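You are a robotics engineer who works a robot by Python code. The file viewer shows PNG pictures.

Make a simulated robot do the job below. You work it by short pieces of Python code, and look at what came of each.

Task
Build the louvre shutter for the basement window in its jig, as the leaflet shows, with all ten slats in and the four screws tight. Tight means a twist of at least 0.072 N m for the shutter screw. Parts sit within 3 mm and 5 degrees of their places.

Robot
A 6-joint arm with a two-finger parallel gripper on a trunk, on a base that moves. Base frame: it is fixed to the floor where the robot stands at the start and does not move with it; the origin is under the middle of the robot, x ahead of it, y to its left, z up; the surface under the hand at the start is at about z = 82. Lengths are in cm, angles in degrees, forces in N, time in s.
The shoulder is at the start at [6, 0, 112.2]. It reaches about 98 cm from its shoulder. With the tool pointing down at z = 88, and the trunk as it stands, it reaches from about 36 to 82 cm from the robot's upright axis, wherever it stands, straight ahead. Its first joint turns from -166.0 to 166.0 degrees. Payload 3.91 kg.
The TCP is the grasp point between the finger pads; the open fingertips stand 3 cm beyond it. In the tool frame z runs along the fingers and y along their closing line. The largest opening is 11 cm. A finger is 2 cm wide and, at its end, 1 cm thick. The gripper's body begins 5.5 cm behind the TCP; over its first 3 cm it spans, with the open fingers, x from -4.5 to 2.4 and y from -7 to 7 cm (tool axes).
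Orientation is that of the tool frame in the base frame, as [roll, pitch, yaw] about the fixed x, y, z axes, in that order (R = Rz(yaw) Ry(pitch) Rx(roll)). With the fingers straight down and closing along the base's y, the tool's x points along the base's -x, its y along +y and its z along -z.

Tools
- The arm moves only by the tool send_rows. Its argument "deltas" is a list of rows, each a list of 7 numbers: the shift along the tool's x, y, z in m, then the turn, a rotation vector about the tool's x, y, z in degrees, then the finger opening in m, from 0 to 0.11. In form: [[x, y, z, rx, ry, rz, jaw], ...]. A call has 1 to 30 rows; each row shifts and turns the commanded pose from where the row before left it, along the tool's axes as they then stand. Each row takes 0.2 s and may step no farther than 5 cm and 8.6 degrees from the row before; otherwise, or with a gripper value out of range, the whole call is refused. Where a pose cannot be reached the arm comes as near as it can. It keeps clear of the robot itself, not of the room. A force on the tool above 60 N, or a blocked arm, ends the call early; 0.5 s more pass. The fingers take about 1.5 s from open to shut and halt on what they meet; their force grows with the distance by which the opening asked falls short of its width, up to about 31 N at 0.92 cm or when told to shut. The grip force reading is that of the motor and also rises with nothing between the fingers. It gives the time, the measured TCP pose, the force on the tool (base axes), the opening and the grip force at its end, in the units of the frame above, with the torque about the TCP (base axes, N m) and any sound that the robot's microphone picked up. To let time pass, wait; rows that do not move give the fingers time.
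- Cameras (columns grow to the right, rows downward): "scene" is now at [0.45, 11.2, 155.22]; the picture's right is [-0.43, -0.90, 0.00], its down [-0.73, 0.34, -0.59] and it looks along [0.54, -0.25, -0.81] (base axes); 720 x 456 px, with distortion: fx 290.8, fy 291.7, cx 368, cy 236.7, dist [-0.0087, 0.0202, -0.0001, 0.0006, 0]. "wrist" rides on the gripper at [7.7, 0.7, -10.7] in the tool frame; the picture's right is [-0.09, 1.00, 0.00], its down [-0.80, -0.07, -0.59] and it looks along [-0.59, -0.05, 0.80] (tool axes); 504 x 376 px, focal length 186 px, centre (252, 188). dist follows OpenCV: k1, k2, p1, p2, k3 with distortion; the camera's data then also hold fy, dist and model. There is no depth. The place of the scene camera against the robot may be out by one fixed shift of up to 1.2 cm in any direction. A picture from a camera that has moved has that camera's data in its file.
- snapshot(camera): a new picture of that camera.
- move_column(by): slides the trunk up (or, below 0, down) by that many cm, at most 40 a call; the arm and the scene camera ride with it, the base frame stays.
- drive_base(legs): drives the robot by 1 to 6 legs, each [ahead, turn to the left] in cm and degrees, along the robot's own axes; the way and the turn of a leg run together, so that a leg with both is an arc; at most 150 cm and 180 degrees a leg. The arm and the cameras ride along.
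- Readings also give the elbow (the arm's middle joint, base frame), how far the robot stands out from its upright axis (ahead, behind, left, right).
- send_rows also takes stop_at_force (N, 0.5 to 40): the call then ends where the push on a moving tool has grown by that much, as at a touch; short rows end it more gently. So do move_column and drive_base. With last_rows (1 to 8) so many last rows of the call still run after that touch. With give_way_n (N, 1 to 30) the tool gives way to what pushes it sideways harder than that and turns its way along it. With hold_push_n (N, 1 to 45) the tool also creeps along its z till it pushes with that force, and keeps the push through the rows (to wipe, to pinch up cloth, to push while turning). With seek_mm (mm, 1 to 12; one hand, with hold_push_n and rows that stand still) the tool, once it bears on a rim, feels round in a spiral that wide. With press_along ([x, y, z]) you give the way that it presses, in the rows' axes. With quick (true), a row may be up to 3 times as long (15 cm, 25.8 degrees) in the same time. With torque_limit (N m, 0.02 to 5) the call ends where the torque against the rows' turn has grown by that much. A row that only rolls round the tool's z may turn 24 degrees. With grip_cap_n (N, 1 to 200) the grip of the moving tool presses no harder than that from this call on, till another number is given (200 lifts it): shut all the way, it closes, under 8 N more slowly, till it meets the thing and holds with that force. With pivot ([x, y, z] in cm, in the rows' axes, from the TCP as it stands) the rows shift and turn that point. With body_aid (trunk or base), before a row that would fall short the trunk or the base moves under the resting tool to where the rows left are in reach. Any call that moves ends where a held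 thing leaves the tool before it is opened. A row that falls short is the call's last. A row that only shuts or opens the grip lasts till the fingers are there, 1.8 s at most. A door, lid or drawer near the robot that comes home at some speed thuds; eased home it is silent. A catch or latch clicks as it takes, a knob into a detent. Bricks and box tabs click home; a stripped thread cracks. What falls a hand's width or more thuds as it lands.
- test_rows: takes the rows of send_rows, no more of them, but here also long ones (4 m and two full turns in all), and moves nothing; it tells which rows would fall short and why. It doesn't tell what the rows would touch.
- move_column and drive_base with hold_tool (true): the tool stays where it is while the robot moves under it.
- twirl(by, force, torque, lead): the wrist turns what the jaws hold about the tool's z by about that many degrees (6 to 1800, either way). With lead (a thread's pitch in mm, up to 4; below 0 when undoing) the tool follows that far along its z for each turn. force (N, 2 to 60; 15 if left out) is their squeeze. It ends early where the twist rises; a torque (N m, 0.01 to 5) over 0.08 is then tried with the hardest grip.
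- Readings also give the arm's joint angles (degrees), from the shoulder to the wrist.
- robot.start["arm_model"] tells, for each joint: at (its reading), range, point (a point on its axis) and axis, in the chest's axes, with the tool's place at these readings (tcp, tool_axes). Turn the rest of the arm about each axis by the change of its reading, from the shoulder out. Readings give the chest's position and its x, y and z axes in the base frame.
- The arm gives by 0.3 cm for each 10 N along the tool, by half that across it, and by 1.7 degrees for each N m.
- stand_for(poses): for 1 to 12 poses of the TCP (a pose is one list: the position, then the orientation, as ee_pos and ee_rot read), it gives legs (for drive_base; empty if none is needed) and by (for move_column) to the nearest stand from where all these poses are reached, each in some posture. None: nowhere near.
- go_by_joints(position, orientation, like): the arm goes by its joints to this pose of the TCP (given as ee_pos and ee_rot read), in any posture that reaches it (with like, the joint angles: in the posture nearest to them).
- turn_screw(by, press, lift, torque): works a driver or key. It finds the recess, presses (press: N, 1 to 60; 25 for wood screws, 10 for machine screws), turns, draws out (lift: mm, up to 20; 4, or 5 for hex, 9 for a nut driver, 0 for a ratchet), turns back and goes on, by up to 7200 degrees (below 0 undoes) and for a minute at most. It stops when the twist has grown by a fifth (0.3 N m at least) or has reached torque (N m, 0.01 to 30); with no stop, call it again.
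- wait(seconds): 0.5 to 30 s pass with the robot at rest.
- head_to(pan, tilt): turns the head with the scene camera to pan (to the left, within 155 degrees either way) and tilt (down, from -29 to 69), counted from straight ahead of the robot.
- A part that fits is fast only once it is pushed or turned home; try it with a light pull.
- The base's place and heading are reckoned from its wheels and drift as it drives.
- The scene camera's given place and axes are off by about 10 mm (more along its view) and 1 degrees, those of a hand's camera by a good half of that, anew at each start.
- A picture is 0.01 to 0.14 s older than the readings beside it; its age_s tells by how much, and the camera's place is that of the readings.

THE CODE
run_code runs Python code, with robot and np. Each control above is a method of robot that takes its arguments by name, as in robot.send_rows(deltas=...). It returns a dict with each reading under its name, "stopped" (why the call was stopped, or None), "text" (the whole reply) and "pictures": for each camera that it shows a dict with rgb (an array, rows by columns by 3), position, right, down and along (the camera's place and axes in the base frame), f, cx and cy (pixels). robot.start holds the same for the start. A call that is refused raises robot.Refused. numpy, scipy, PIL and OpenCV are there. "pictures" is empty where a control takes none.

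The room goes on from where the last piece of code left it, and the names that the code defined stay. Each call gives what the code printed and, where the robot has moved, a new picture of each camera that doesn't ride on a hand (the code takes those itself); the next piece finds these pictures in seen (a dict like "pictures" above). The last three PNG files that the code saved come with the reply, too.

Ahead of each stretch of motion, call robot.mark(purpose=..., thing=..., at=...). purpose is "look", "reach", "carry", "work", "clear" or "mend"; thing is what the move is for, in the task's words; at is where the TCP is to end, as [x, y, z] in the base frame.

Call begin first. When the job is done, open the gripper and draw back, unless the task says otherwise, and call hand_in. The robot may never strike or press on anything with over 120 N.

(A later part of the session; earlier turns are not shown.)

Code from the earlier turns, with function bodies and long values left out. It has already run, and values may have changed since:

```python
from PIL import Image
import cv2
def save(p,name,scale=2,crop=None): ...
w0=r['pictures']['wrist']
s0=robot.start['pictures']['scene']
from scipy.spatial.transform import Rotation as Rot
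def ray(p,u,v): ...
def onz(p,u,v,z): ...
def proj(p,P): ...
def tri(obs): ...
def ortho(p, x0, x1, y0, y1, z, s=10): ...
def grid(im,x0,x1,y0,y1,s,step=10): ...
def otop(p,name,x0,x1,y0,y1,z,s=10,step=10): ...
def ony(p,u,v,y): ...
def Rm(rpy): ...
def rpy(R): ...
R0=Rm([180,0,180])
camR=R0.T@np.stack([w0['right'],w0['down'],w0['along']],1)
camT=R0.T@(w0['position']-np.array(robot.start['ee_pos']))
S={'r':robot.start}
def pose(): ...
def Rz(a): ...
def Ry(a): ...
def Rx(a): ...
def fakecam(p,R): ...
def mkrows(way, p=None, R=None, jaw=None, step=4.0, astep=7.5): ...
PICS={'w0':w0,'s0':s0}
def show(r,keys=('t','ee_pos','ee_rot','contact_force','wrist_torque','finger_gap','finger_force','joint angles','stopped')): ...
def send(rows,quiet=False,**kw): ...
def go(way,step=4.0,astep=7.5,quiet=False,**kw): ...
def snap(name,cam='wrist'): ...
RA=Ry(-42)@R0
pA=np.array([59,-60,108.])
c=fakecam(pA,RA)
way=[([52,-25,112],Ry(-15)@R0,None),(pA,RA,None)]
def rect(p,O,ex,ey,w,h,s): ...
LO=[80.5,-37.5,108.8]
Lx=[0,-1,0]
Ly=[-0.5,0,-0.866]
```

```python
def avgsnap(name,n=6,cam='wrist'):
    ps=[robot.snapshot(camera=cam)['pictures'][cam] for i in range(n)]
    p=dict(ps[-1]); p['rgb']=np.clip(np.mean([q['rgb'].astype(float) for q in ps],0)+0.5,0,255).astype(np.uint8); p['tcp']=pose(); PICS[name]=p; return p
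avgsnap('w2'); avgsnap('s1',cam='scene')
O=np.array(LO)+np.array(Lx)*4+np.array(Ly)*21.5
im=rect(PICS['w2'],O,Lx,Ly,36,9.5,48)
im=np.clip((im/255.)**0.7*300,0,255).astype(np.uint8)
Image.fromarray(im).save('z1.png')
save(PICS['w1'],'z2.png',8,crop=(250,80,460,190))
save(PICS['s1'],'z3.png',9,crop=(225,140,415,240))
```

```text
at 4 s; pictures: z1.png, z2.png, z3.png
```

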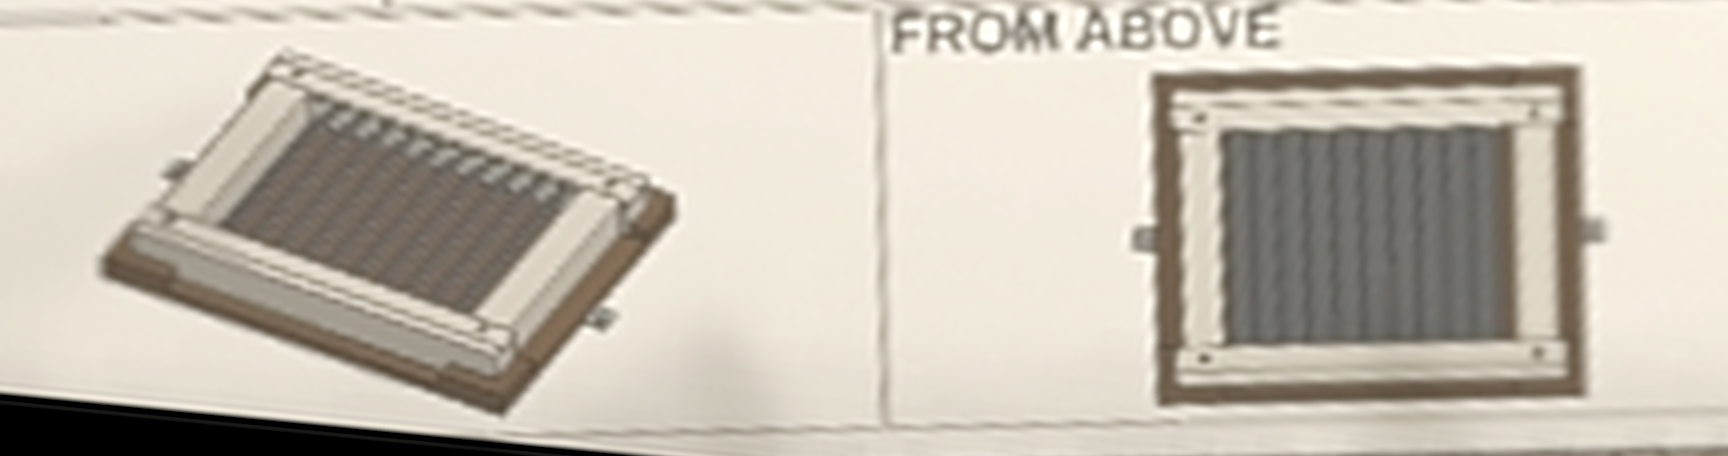

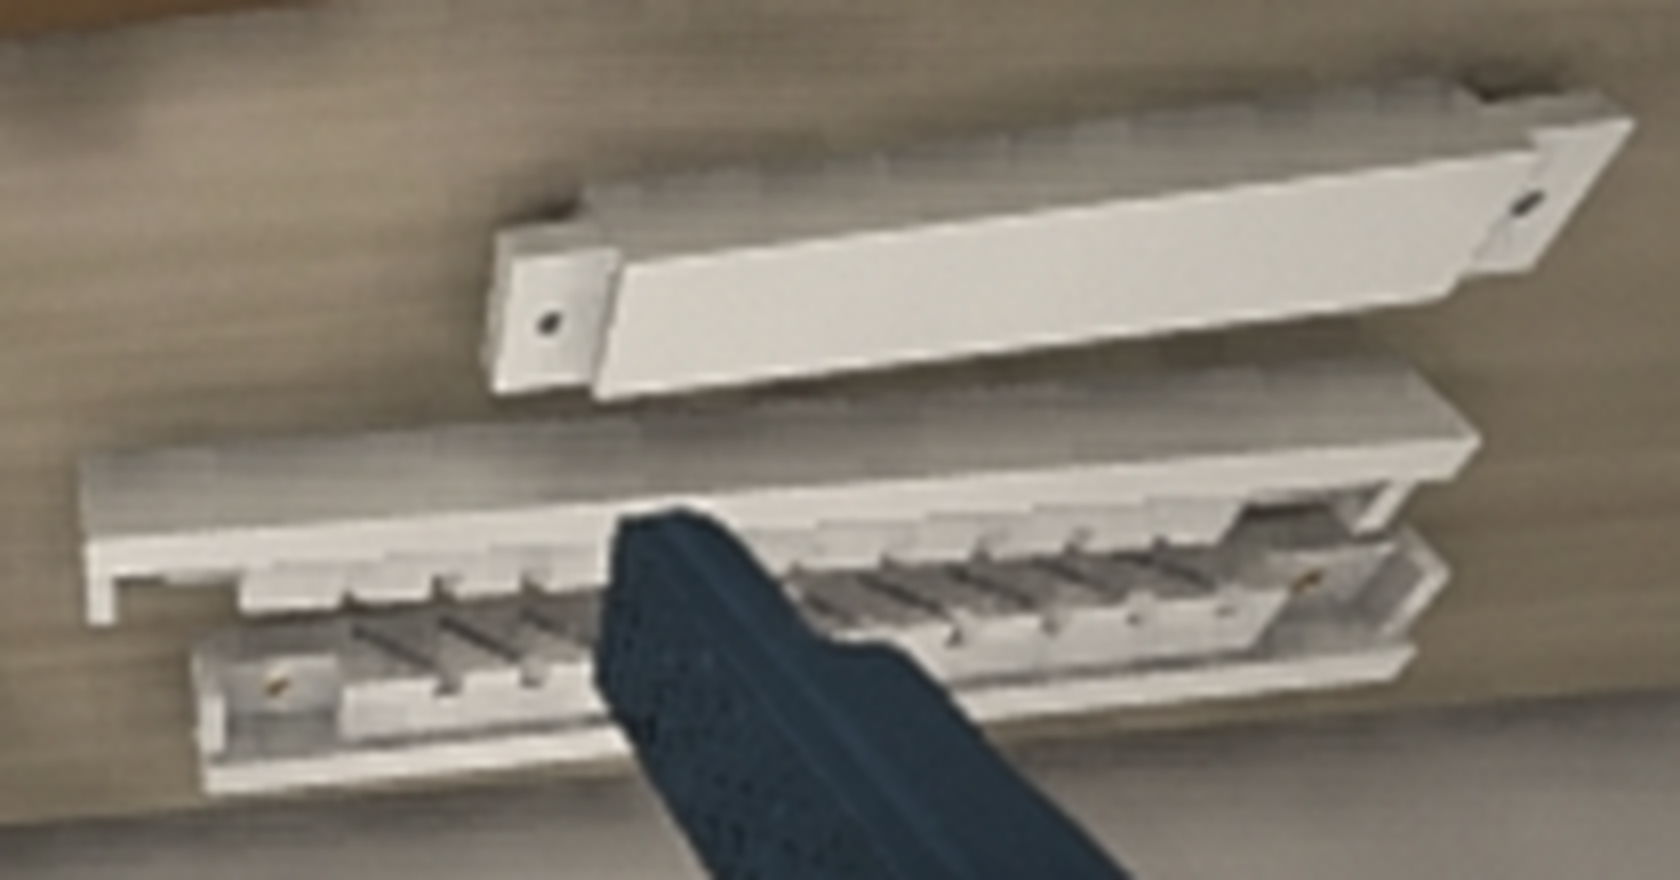

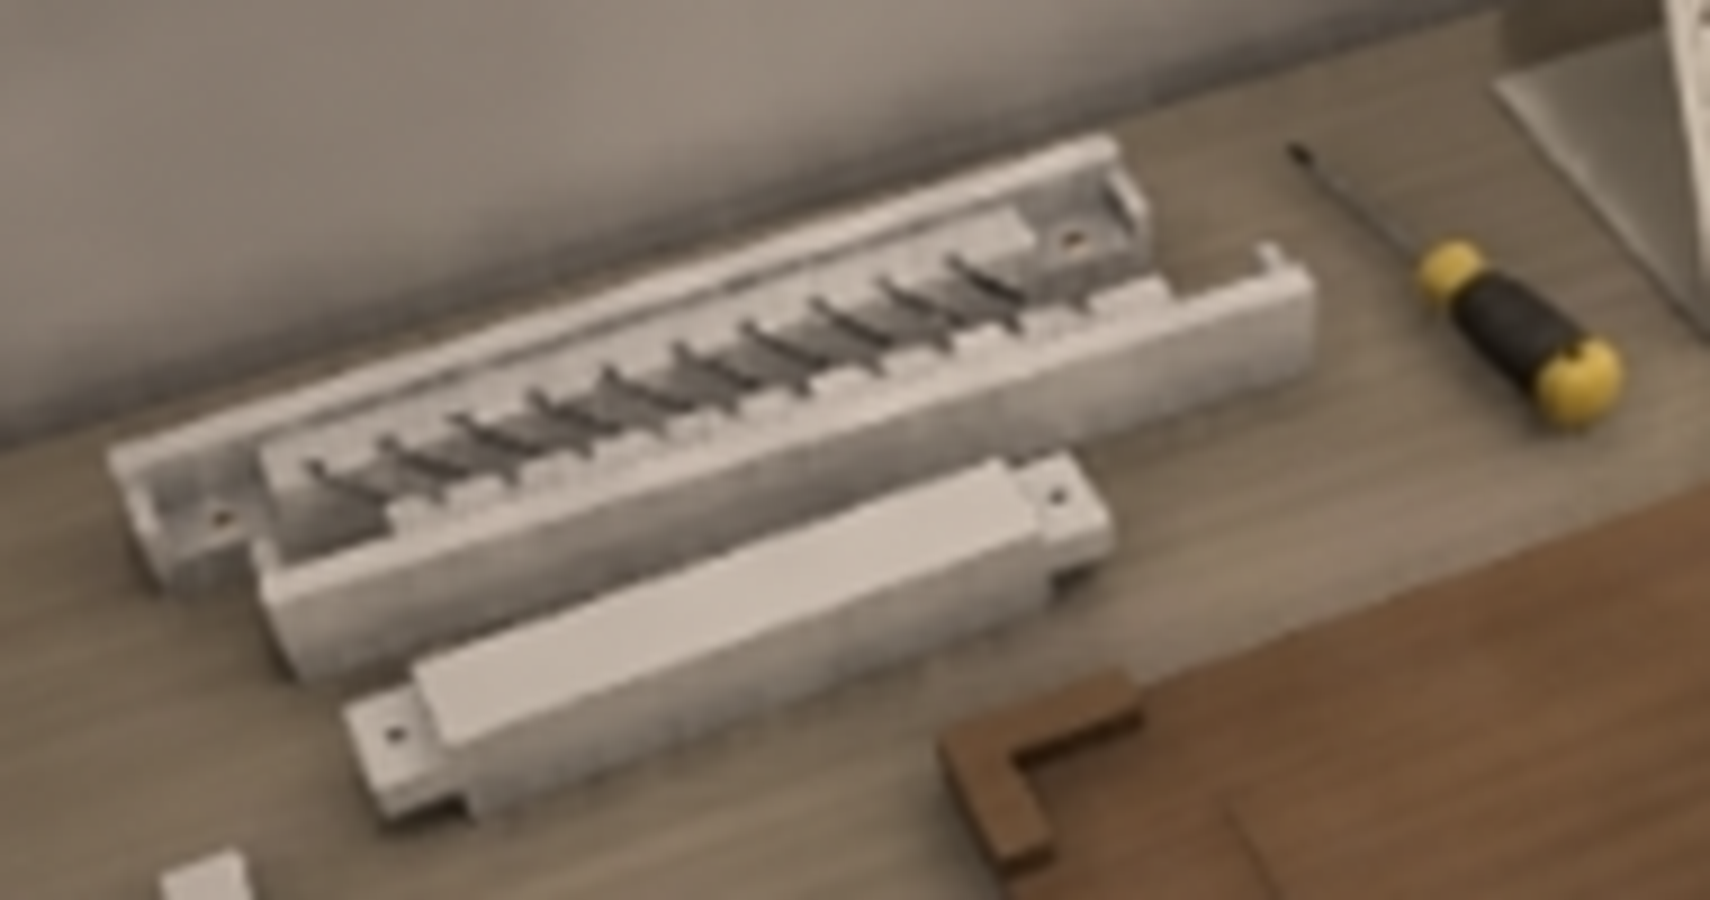

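```python
import time
for k in ('w1','w2'):
    p,R=PICS[k]['tcp']; print(R.T@(PICS[k]['position']-p), Rot.from_matrix(camR.T@R.T@np.stack([PICS[k][a] for a in('right','down','along')],1)).as_rotvec(degrees=True))
PICS['w0']['tcp']=(np.array(robot.start['ee_pos']),R0)
def Y(a): return Rz(a)@R0
way=[([42,-53,106],Y(10),None),([43,-38,106],Y(65),None),([47,-20,106],Y(90),None)]
print(robot.test_rows(deltas=mkrows(way))['text'])
robot.mark(purpose='look',thing='jig',at=[47,-20,106])
for i,w in enumerate(way):
    go([w]); avgsnap('w%d'%(3+i),3)
save(PICS['w3'],'w3.png',3);save(PICS['w4'],'w4.png',3);save(PICS['w5'],'w5.png',3)
```

```text
[  7.75   0.8  -10.76] [-0.   -0.07  0.03]
[  7.66   0.71 -10.76] [ 0.24 -0.01 -0.01]
every row is in reach
t: 6.1 | ee_pos: [42.08, -52.93, 106.29] | ee_rot: [-179.9, 0.1, -170.1] | contact_force: [0.4, -0.1, 0.3] | wrist_torque: [0.0, -0.03, 0.0] | finger_gap: 11.0 | finger_force: 0.0 | joint angles: [55.7, 41.1, 0.0, 75.3, 0.0, 63.5, -65.6] | stopped: None
   >> joints allow a turn about the tool's z of: [230.0, -100.0]
t: 8.2 | ee_pos: [43.02, -38.11, 105.91] | ee_rot: [-179.9, -0.2, -114.9] | contact_force: [-0.4, -0.1, -0.7] | wrist_torque: [0.0, 0.0, -0.01] | finger_gap: 11.0 | finger_force: 0.1 | joint angles: [45.8, 26.9, 0.0, 100.9, -0.2, 52.1, -110.8] | stopped: None
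   >> joints allow a turn about the tool's z of: [280.0, -60.0]
t: 9.7 | ee_pos: [47.05, -20.1, 105.69] | ee_rot: [179.9, 0.1, -90.1] | contact_force: [-0.7, -0.3, 0.2] | wrist_torque: [0.01, -0.03, 0.05] | finger_gap: 11.0 | finger_force: 0.0 | joint angles: [26.1, 18.4, 0.0, 115.0, 0.2, 46.7, -116.1] | stopped: None
   >> joints allow a turn about the tool's z of: [280.0, -50.0]
at 10 s; pictures: scene, w3.png, w4.png, w5.png
```

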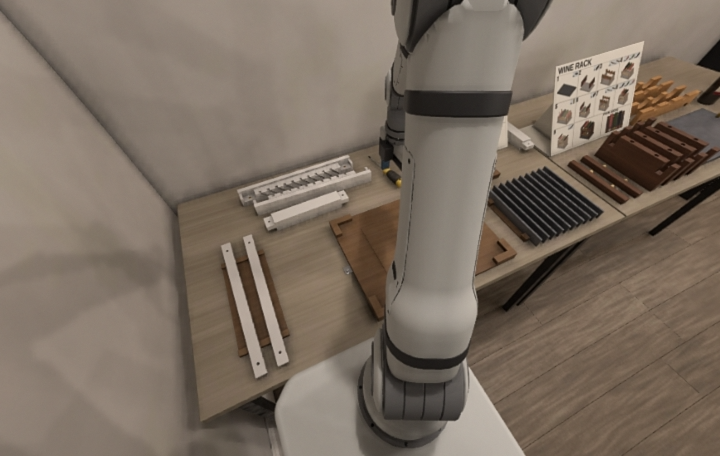

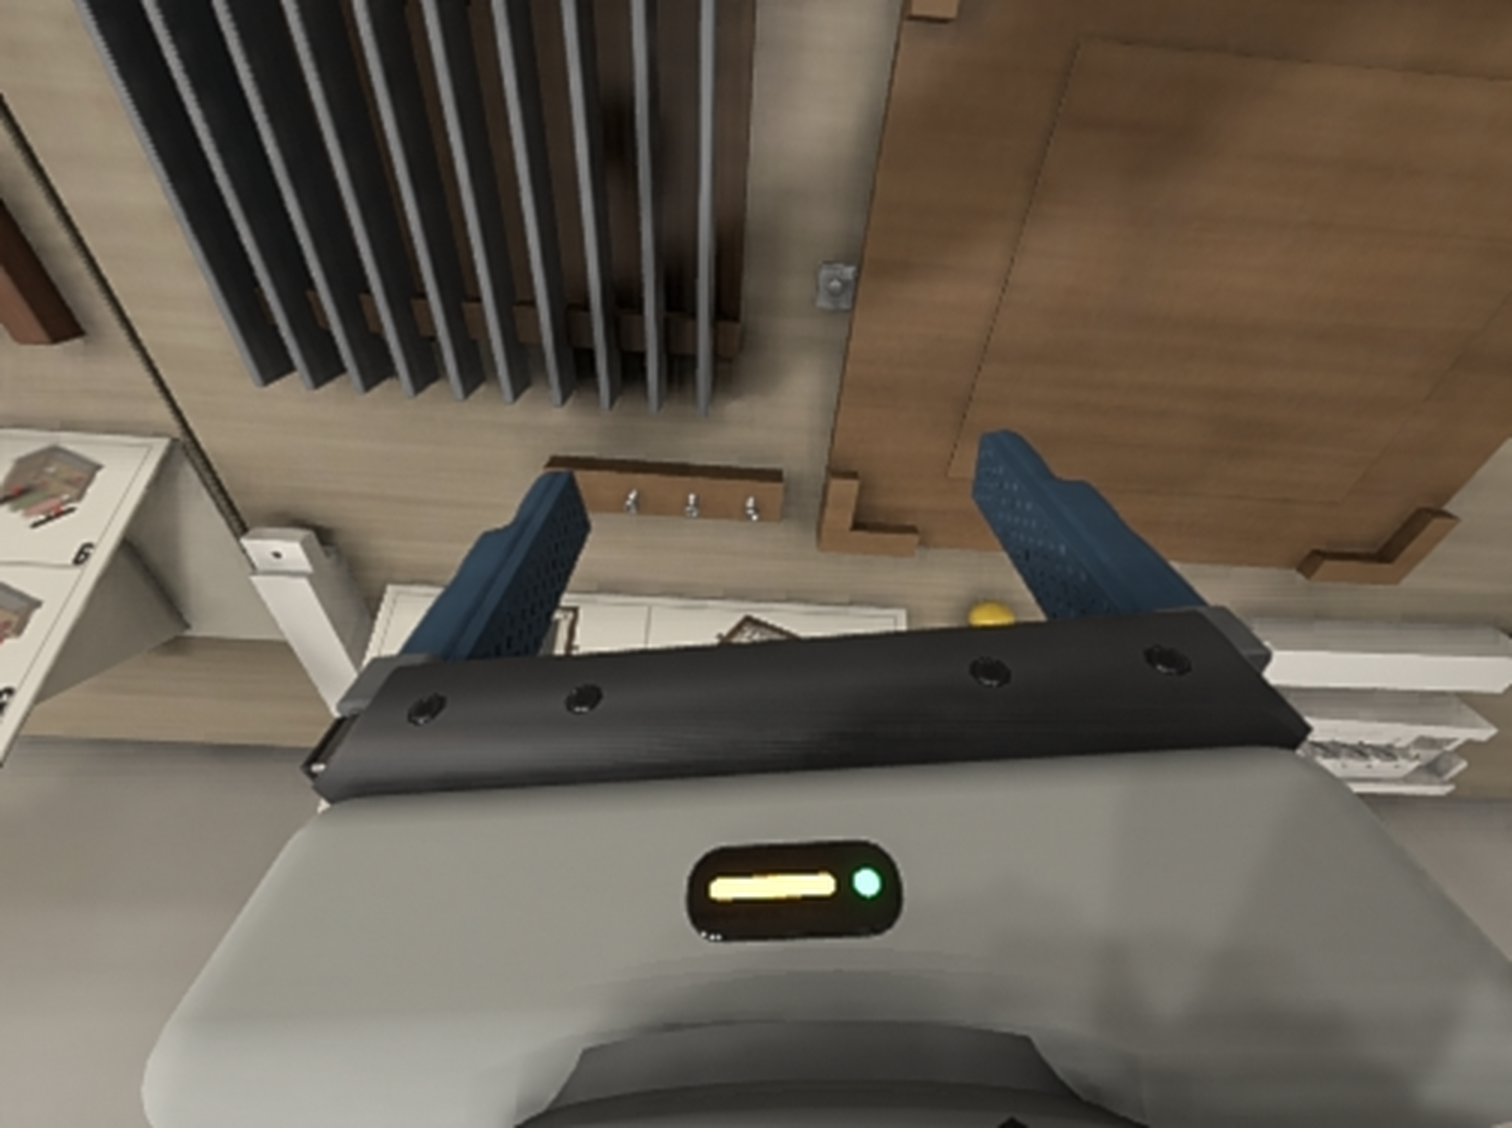

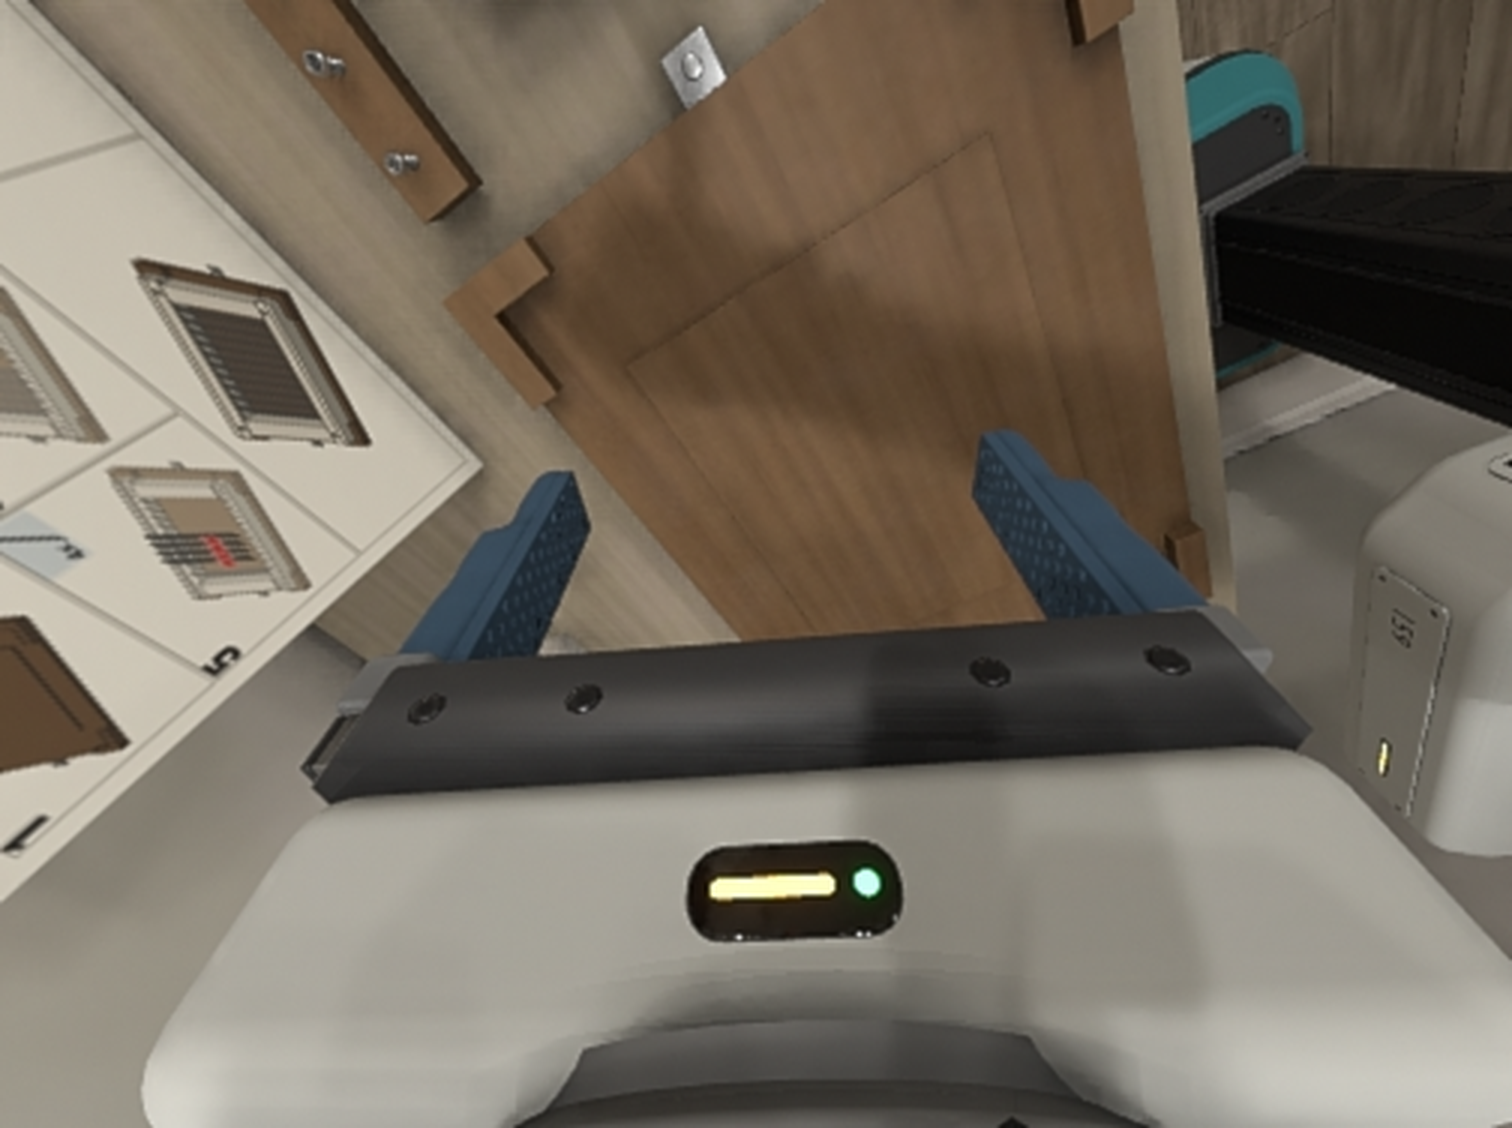

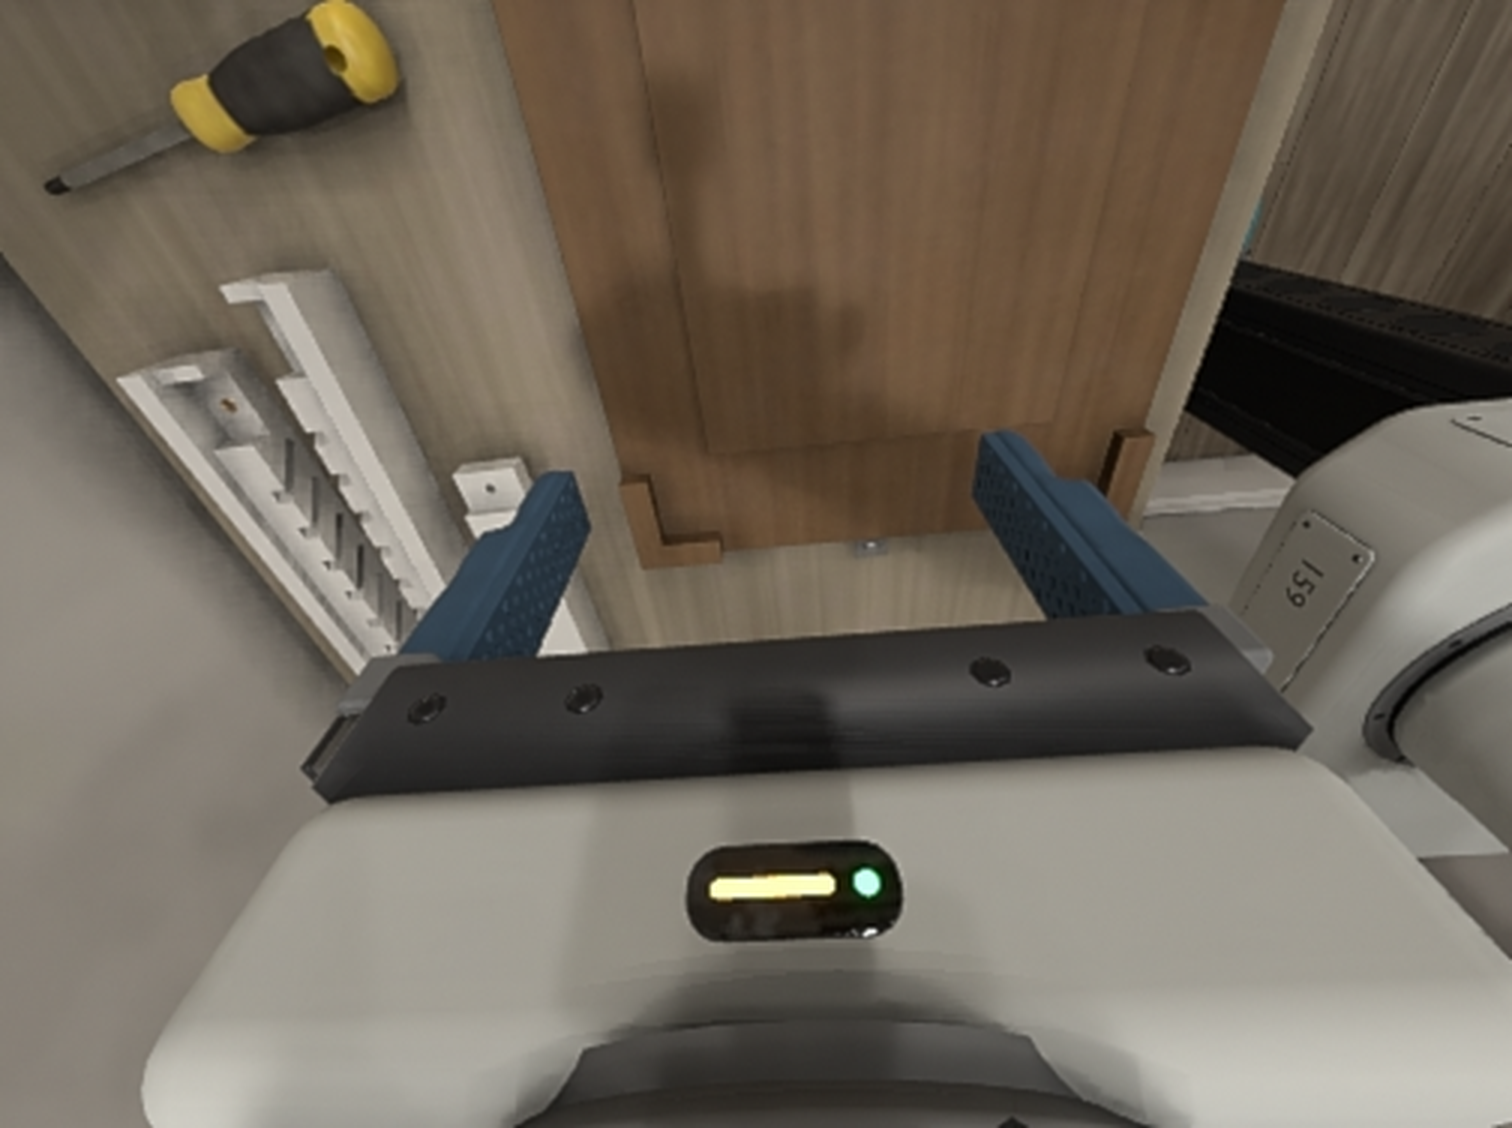

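```python
def camM(p):
    M=np.stack([p[a] for a in('right','down','along')],1).astype(float)
    U,_,Vt=np.linalg.svd(M); return U@Vt
def applyrows(p,R,rows):
    p=p.copy()
    for r in rows:
        p=p+R@np.array(r[:3])*100; R=R@Rot.from_rotvec(r[3:6],degrees=True).as_matrix()
    return p,R
tg=[([52,-25,112],Ry(-15)@R0,None),(pA,RA,None)]+way
cp,cR=np.array([49.89,1.96,113.93]),R0
for i in range(6):
    k='w%d'%i; p,R=PICS[k]['tcp']
    if i>0:
        pp,RR=PICS['w%d'%(i-1)]['tcp']
        cp,cR=applyrows(cp,cR,mkrows([tg[i-1]],p=pp,R=RR))
    print(k,'meas-cmd',p-cp,Rot.from_matrix(R@cR.T).as_rotvec(degrees=True),'cam in cmd',cR.T@(PICS[k]['position']-cp),Rot.from_matrix(cR.T@camM(PICS[k])@camR.T).as_rotvec(degrees=True),'cam in meas',R.T@(PICS[k]['position']-p),Rot.from_matrix(R.T@camM(PICS[k])@camR.T).as_rotvec(degrees=True))
for i in range(3):
    q=robot.snapshot(camera='wrist'); print(q['pictures']['wrist']['position'],q['pictures']['wrist']['along'].tolist(),list(q))
print(S['r']['text'])
```

```text
w0 meas-cmd [-0.09 -0.06  0.03] [0. 0. 0.] cam in cmd [  7.73   0.66 -10.92] [ 0. -0. -0.] cam in meas [  7.64   0.72 -10.89] [ 0. -0. -0.]
w1 meas-cmd [-0.15 -0.17  0.27] [0.1  0.   0.13] cam in cmd [  7.82   0.59 -11.06] [-0.09  0.   -0.03] cam in meas [  7.75   0.8  -10.76] [0.04 0.   0.07]
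w2 meas-cmd [-0.11  0.1  -0.01] [0.1  0.1  0.13] cam in cmd [  7.74   0.78 -10.84] [-0.16  0.34 -0.03] cam in meas [  7.66   0.71 -10.76] [-0.01  0.24  0.  ]
w3 meas-cmd [-0.05  0.14  0.32] [ 0.02 -0.02  0.03] cam in cmd [  7.71   0.85 -10.95] [0.07 0.15 0.14] cam in meas [  7.68   0.72 -10.63] [0.08 0.17 0.16]
w4 meas-cmd [-0.04  0.03  0.24] [-0.21 -0.02  0.13] cam in cmd [  7.68   0.65 -11.11] [ 0.26  0.19 -0.26] cam in meas [  7.72   0.6  -10.85] [ 0.15  0.01 -0.13]
w5 meas-cmd [-0.03 -0.06 -0.14] [-0.11  0.08  0.03] cam in cmd [  7.66   0.58 -10.72] [-0.01  0.08 -0.03] cam in meas [  7.62   0.57 -10.84] [ 0.07 -0.02 -0.01]
[ 46.49 -27.74 116.52] [0.0513, 0.5947, -0.8022] ['stopped', 'text', 'taken', 'pictures']
[ 46.49 -27.74 116.52] [0.0513, 0.5947, -0.8022] ['stopped', 'text', 'taken', 'pictures']
[ 46.49 -27.74 116.52] [0.0513, 0.5947, -0.8022] ['stopped', 'text', 'taken', 'pictures']
t: 9.7
ee_pos: [47.05, -20.1, 105.69]
ee_rot: [179.9, 0.1, -90.1]
contact_force: [-0.7, -0.3, 0.2]
wrist_torque: [0.01, -0.03, 0.05]
finger_gap: 11.0
finger_force: 0.0
joint angles: [26.1, 18.4, 0.0, 115.0, 0.2, 46.7, -116.1]
elbow: [20.73, -6.79, 149.12]
joints allow a turn about the tool's z of: [280.0, -50.0]
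trunk travel left (down, up): [-54.7, 6.3]
robot x, y, heading: [0.05, 0.03, 0.1]
stands out: [54.0, 26.0, 26.3, 30.4]
chest position: [0.04, -0.02, 112.04]
chest axes: [[1.0, 0.0001, -0.0002], [-0.0001, 1.0, 0.0002], [0.0002, -0.0002, 1.0]]
head pan, tilt: [-25.2, 53.8]
at 10 s; pictures: none, as the robot has not moved
```

```python
from scipy.optimize import least_squares
CMD=[cp,cR]
camT0=np.array([7.70,0.69,-10.79]); camR0=Rot.from_rotvec([0.055,0.08,0.02],degrees=True).as_matrix()@camM(dict(right=camR[:,0],down=camR[:,1],along=camR[:,2]))
def toolpose(k):
    # mean of the tool reading and the tool pose that the camera data imply
    P=PICS[k]; p,R=P['tcp']; R2=camM(P)@camR0.T
    Rm_=Rot.from_rotvec(0.5*Rot.from_matrix(R2@R.T).as_rotvec()).as_matrix()@R
    p2=np.array(P['position'])-Rm_@camT0
    return (p+p2)/2,Rm_
HE=np.zeros(7)  # dT(3), dR(3 deg), df
ADJ={}
def cam(k,he=None,adj=None):
    he=HE if he is None else he
    p,R=toolpose(k) if 'tp' not in PICS[k] else PICS[k]['tp']
    PICS[k]['tp']=(p,R)
    a=ADJ.get(k,np.zeros(6)) if adj is None else adj
    p=p+a[:3]; R=Rot.from_rotvec(a[3:],degrees=True).as_matrix()@R
    M=R@Rot.from_rotvec(he[3:6],degrees=True).as_matrix()@camR0
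    return dict(position=p+R@(camT0+he[:3]),right=M[:,0],down=M[:,1],along=M[:,2],f=186.5+he[6],cx=252.,cy=188.,rgb=PICS[k]['rgb'],tool=(p,R))
OBS={
'FLo':dict(w0=(695,405),w1=(1113,222),w3=(1400,583),w5=(643,568)),
'FLi':dict(w0=(665,379),w1=(1090,188),w3=(1380,558),w5=(662,544)),
'FRo':dict(w0=(150,459),w1=(412,300),w3=(819,549),w4=(444,302)),
'FRi':dict(w0=(153,433),w1=(425,265),w3=(853,527),w4=(497,317)),
'pFL':dict(w0=(571,330),w1=(996,109),w3=(1340,503),w5=(709,453)),
'pFR':dict(w0=(203,369),w1=(497,171),w3=(948,474),w4=(627,367)),
'pNR':dict(w3=(1080,40),w4=(990,133)),
'leafL':dict(w0=(315,514),w1=(580,365),w3=(906,609),w4=(483,465)),
'leafR':dict(w1=(70,421),w2=(271,77),w3=(386,586)),
'r1h1':dict(w0=(617,511),w1=(956,361),w5=(490,489)),
'r1h2':dict(w0=(916,478),w1=(1323,317)),
'c1h':dict(w0=(1012,413),w1=(1477,230)),
'SFh1':dict(w0=(592,631),w1=(854,497),w5=(229,405)),
'SFh2':dict(w0=(937,597),w1=(1240,457)),
'r2h':dict(w2=(23,22),w3=(277,554)),
'tip':dict(w1=(738,517),w5=(46,188)),
'tabR':dict(w3=(836,286),w4=(693,66)),
'tabL':dict(w0=(672,118),w5=(870,546)),
'SFc':dict(w1=(826,537),w2=(1322,277),w5=(117,381)),
'SNe':dict(w1=(781,474),w2=(1384,172),w5=(219,288)),
}
def BA(OBS,fixHE=False,sp=0.05,sr=0.08,spx=0.4):
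    names=list(OBS); views=sorted({k for n in names for k in OBS[n]})
    X0=[tri([(cam(k),u/3,v/3) for k,(u,v) in OBS[n].items()])[0] for n in names]
    def un(x): return x[:7],x[7:7+6*len(views)].reshape(-1,6),x[7+6*len(views):].reshape(-1,3)
    def f(x):
        he,A,X=un(x); C={k:cam(k,he,A[i]) for i,k in enumerate(views)}; r=[]
        for n,P in zip(names,X):
            for k,uv in OBS[n].items(): r+=list((proj(C[k],P)[0]-np.array(uv)/3)/spx)
        r+=list((A/np.array([sp]*3+[sr]*3)).ravel())
        r+=list((he-HE)*1e3) if fixHE else list(he/np.array([.5,.5,.5,.6,.6,.6,.5]))
        return np.array(r)
    s=least_squares(f,np.r_[HE,np.zeros(6*len(views)),np.ravel(X0)],loss='soft_l1',f_scale=2)
    he,A,X=un(s.x); cov=np.linalg.inv(s.jac.T@s.jac)
    print('he',he,'+-',np.sqrt(np.diag(cov))[:7])
    C={k:cam(k,he,A[i]) for i,k in enumerate(views)}
    for n,P in zip(names,X): print(n,P,[(k,np.round(proj(C[k],P)[0]-np.array(uv)/3,1).tolist()) for k,uv in OBS[n].items()])
    print(dict(zip(views,A)))
    return he,dict(zip(views,A)),dict(zip(names,X))
he,A,PT=BA(OBS)
```

```text
he [ 0.06 -0.4  -0.6  -0.02 -0.64  0.46  0.12] +- [0.13 0.11 0.17 0.13 0.17 0.1  0.46]
FLo [57.29 -3.74 84.95] [('w0', [-0.2, 0.0]), ('w1', [0.0, -0.2]), ('w3', [-0.5, 0.2]), ('w5', [0.3, 0.7])]
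FLi [55.61 -5.54 84.14] [('w0', [0.9, 0.8]), ('w1', [-0.8, -0.1]), ('w3', [1.0, -0.0]), ('w5', [0.4, -0.7])]
FRo [ 57.58 -47.61  84.7 ] [('w0', [-0.2, 0.1]), ('w1', [0.4, -0.2]), ('w3', [0.1, 0.0]), ('w4', [-0.2, -0.1])]
FRi [ 55.54 -45.58  84.83] [('w0', [-0.0, 0.2]), ('w1', [0.0, -0.2]), ('w3', [-0.2, 0.5]), ('w4', [0.3, -0.1])]
pFL [ 51.41 -11.75  83.79] [('w0', [-0.3, -0.2]), ('w1', [-0.1, 0.2]), ('w3', [-0.1, -0.5]), ('w5', [-0.2, 0.9])]
pFR [ 51.57 -39.59  83.54] [('w0', [0.3, -0.1]), ('w1', [-0.5, -0.0]), ('w3', [-0.3, 0.3]), ('w4', [0.5, 0.2])]
pNR [ 29.73 -39.72  83.42] [('w3', [0.2, -0.2]), ('w4', [-0.4, -0.1])]
leafL [ 64.53 -39.22  82.79] [('w0', [-0.1, -0.7]), ('w1', [0.2, 0.1]), ('w3', [-0.3, 0.2]), ('w4', [-0.0, 0.2])]
leafR [ 64.88 -81.2   82.98] [('w1', [-0.0, -0.0]), ('w2', [-0.1, 0.3]), ('w3', [0.4, -0.4])]
r1h1 [ 65.54 -11.58  85.38] [('w0', [0.0, 0.0]), ('w1', [-0.1, 0.1]), ('w5', [0.1, -0.0])]
r1h2 [64.83 13.06 85.36] [('w0', [0.0, -0.0]), ('w1', [-0.0, 0.0])]
c1h [60.62 20.38 83.96] [('w0', [-0.0, -0.2]), ('w1', [0.0, 0.1])]
SFh1 [ 80.01 -18.06  83.98] [('w0', [0.0, -0.3]), ('w1', [-0.2, -0.0]), ('w5', [-0.1, 0.2])]
SFh2 [79.11 16.5  83.86] [('w0', [-0.0, 0.1]), ('w1', [0.0, -0.1])]
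r2h [ 60.07 -85.77  85.92] [('w2', [0.1, -0.2]), ('w3', [-0.2, 0.2])]
tip [ 83.71 -29.4   81.94] [('w1', [0.0, 0.1]), ('w5', [0.0, -0.0])]
tabR [ 40.64 -48.94  82.81] [('w3', [-0.0, 0.0]), ('w4', [0.0, -0.0])]
tabL [40.53 -2.56 82.61] [('w0', [-0.0, -0.0]), ('w5', [-0.0, 0.0])]
SFc [ 82.78 -20.72  86.38] [('w1', [0.5, 0.2]), ('w2', [0.1, -0.3]), ('w5', [-0.2, -0.2])]
SNe [ 74.54 -24.5   85.81] [('w1', [0.7, -0.2]), ('w2', [0.0, 0.1]), ('w5', [-0.1, -0.3])]
{'w0': array([-0.01,  0.02, -0.01,  0.05,  0.03, -0.02]), 'w1': array([ 0.  , -0.02, -0.03, -0.04, -0.  , -0.01]), 'w2': array([-0.  ,  0.01, -0.01, -0.02,  0.01,  0.05]), 'w3': array([ 0.01, -0.01,  0.03,  0.01, -0.01, -0.02]), 'w4': array([ 0.  ,  0.01, -0.01,  0.02, -0.01,  0.02]), 'w5': array([-0.  , -0.  ,  0.04,  0.01, -0.03, -0.04])}
at 10 s; pictures: none, as the robot has not moved
```

```python
HE=he.copy(); ADJ.update(A)
def overlay(c,name,crop,scale,lines=(),pts=(),gamma=1.0,gain=1.0):
    im=np.array(Image.fromarray(c['rgb']).crop(crop).resize((int((crop[2]-crop[0])*scale),int((crop[3]-crop[1])*scale)),Image.BICUBIC))
    im=np.clip((im/255.)**gamma*255*gain,0,255).astype(np.uint8).copy()
    T=lambda P:(proj(c,P)-np.array(crop[:2]))*scale-0.5
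    for a,b in lines:
        P=np.linspace(np.array(a,float),np.array(b,float),20); ok=((P-c['position'])@c['along'])>1
        if ok.sum()>1: cv2.polylines(im,[np.round(T(P[ok])*16).astype(np.int32)],False,(255,0,0),1,cv2.LINE_AA,4)
    for P in pts:
        u,v=T(P)[0]; cv2.drawMarker(im,(int(round(u)),int(round(v))),(0,255,0),0,9,1)
    if name: Image.fromarray(im).save(name)
    return im
c=cam('w5'); p,R=c['tool']
L=[]
for sy in (-1,1):
    q=[p+R@np.array([x,sy*y,3]) for x,y in((1,5.5),(-1,5.5),(-1,6.5),(1,6.5))]
    L+=[(q[i],q[(i+1)%4]) for i in range(4)]+[(p+R@np.array([x,sy*5.5,3]),p+R@np.array([x,sy*5.5,-3])) for x in(-1,1)]
a=overlay(c,None,(140,135,220,225),10,L,gamma=.6); b=overlay(c,None,(310,130,390,220),10,L,gamma=.6)
Image.fromarray(np.hstack([a,b])).save('fing.png')
def ortho(p,x0,x1,y0,y1,z,s=10):
    xs=x1-np.arange(int((x1-x0)*s))/s; ys=y1-np.arange(int((y1-y0)*s))/s
    X,Y_=np.meshgrid(xs,ys,indexing='ij')
    uv=(proj(p,np.stack([X.ravel(),Y_.ravel(),np.full(X.size,z)],1))-0.5).astype(np.float32)
    return cv2.remap(p['rgb'],uv[:,0].reshape(X.shape),uv[:,1].reshape(X.shape),cv2.INTER_CUBIC)
otop(cam('w1'),'o1.png',58,90,-30,25,86.4,28,5)
```

```text
at 10 s; pictures: fing.png, o1.png
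```

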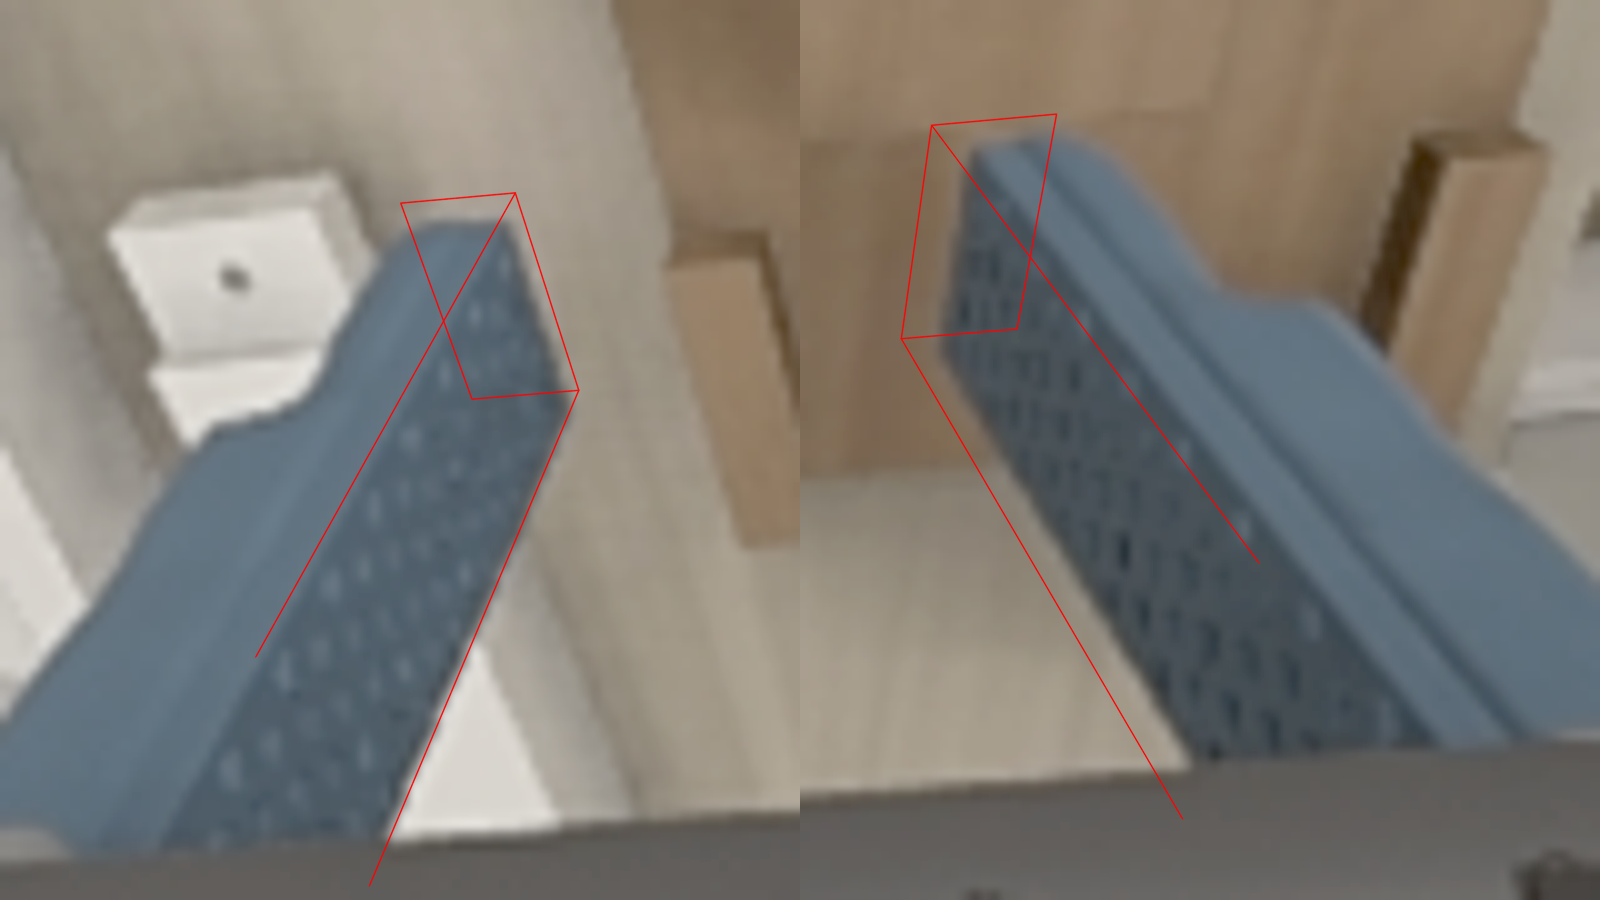

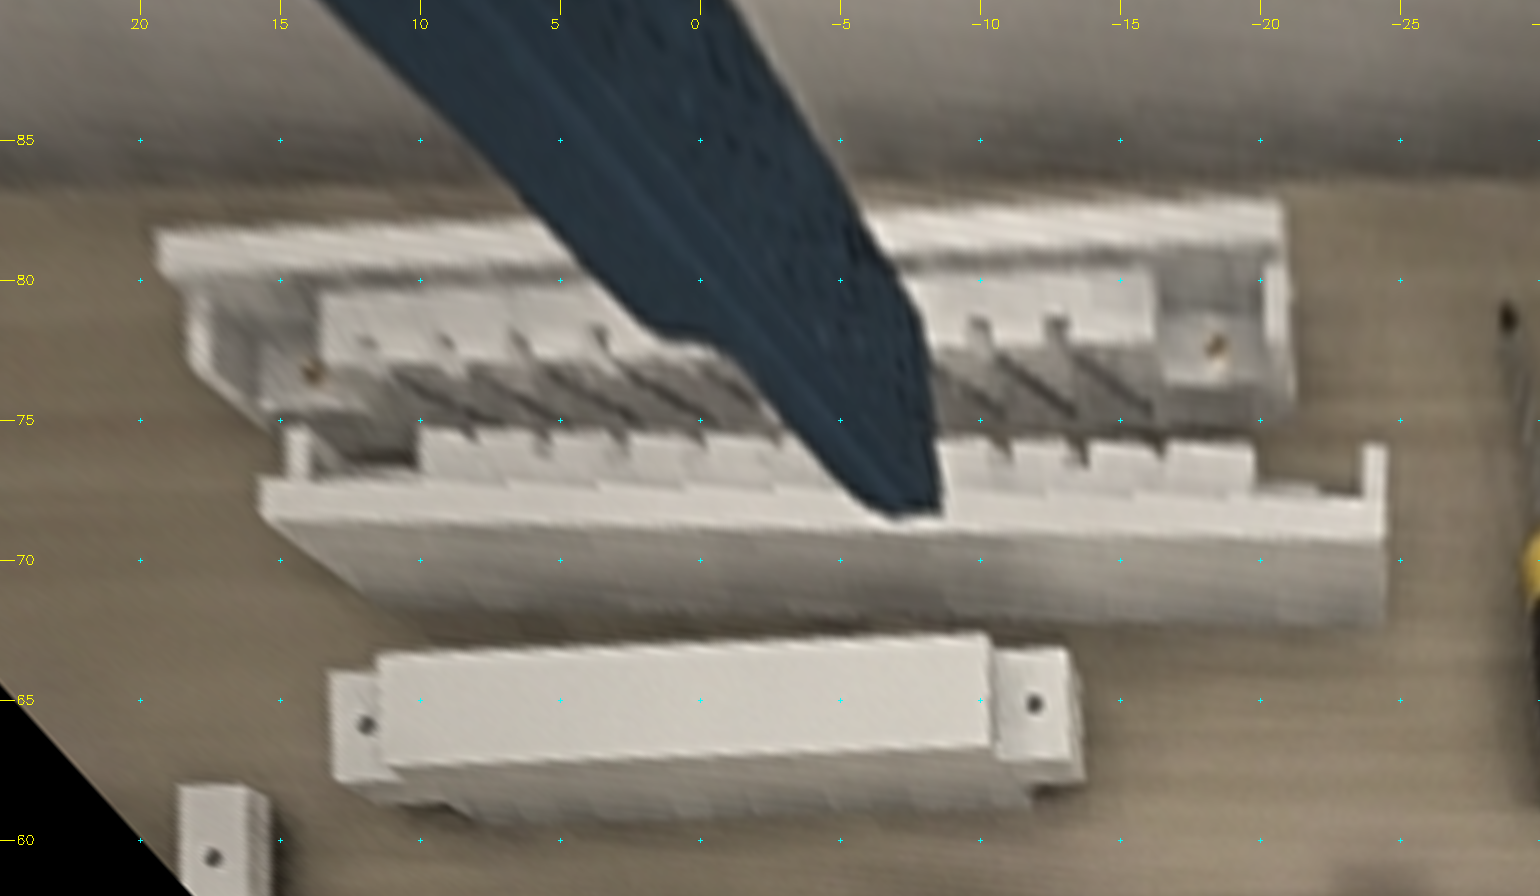

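```python
def mk(way,step=4.0,astep=7.5): return mkrows(way,p=CMD[0],R=CMD[1],step=step,astep=astep)
def send(rows,quiet=False,**kw):
    for i in range(0,len(rows),30):
        ch=rows[i:i+30]
        r=robot.send_rows(deltas=ch,**kw); S['r']=r; S['jaw']=ch[-1][6]*100
        CMD[0],CMD[1]=applyrows(CMD[0],CMD[1],ch)
        p,R=pose()
        if r['stopped'] or any(k in kw for k in('hold_push_n','give_way_n','pivot')):
            CMD[0],CMD[1]=p,R
        if r['stopped']: break
    if not quiet or r['stopped']:
        show(r); print('   meas-cmd',p-CMD[0],Rot.from_matrix(R@CMD[1].T).as_rotvec(degrees=True))
    return r
def go(way,step=4.0,astep=7.5,quiet=False,**kw): return send(mk(way,step,astep),quiet=quiet,**kw)
def test(way,step=4.0): print(robot.test_rows(deltas=mk(way,step=100,astep=100))['text'])
way=[([72.5,-13,101],Y(91),7.0)]
test(way+[([72.8,-4.4,86],Y(91),None)])
robot.mark(purpose='reach',thing='stile',at=[72.8,-4.4,86])
go(way); avgsnap('w6',4)
save(PICS['w6'],'w6.png',3)
```

```text
every row is in reach
t: 11.5 | ee_pos: [72.37, -12.89, 100.94] | ee_rot: [179.7, -0.1, -89.1] | contact_force: [-0.2, -0.3, 0.4] | wrist_torque: [0.01, 0.01, -0.03] | finger_gap: 7.02 | finger_force: 0.1 | joint angles: [10.9, 49.9, 0.0, 67.4, -0.2, 63.0, -101.7] | stopped: None
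   >> joints allow a turn about the tool's z of: [270.0, -70.0]
   meas-cmd [-0.13  0.11 -0.06] [-0.1  0.3 -0.1]
at 11 s; pictures: scene, w6.png
```

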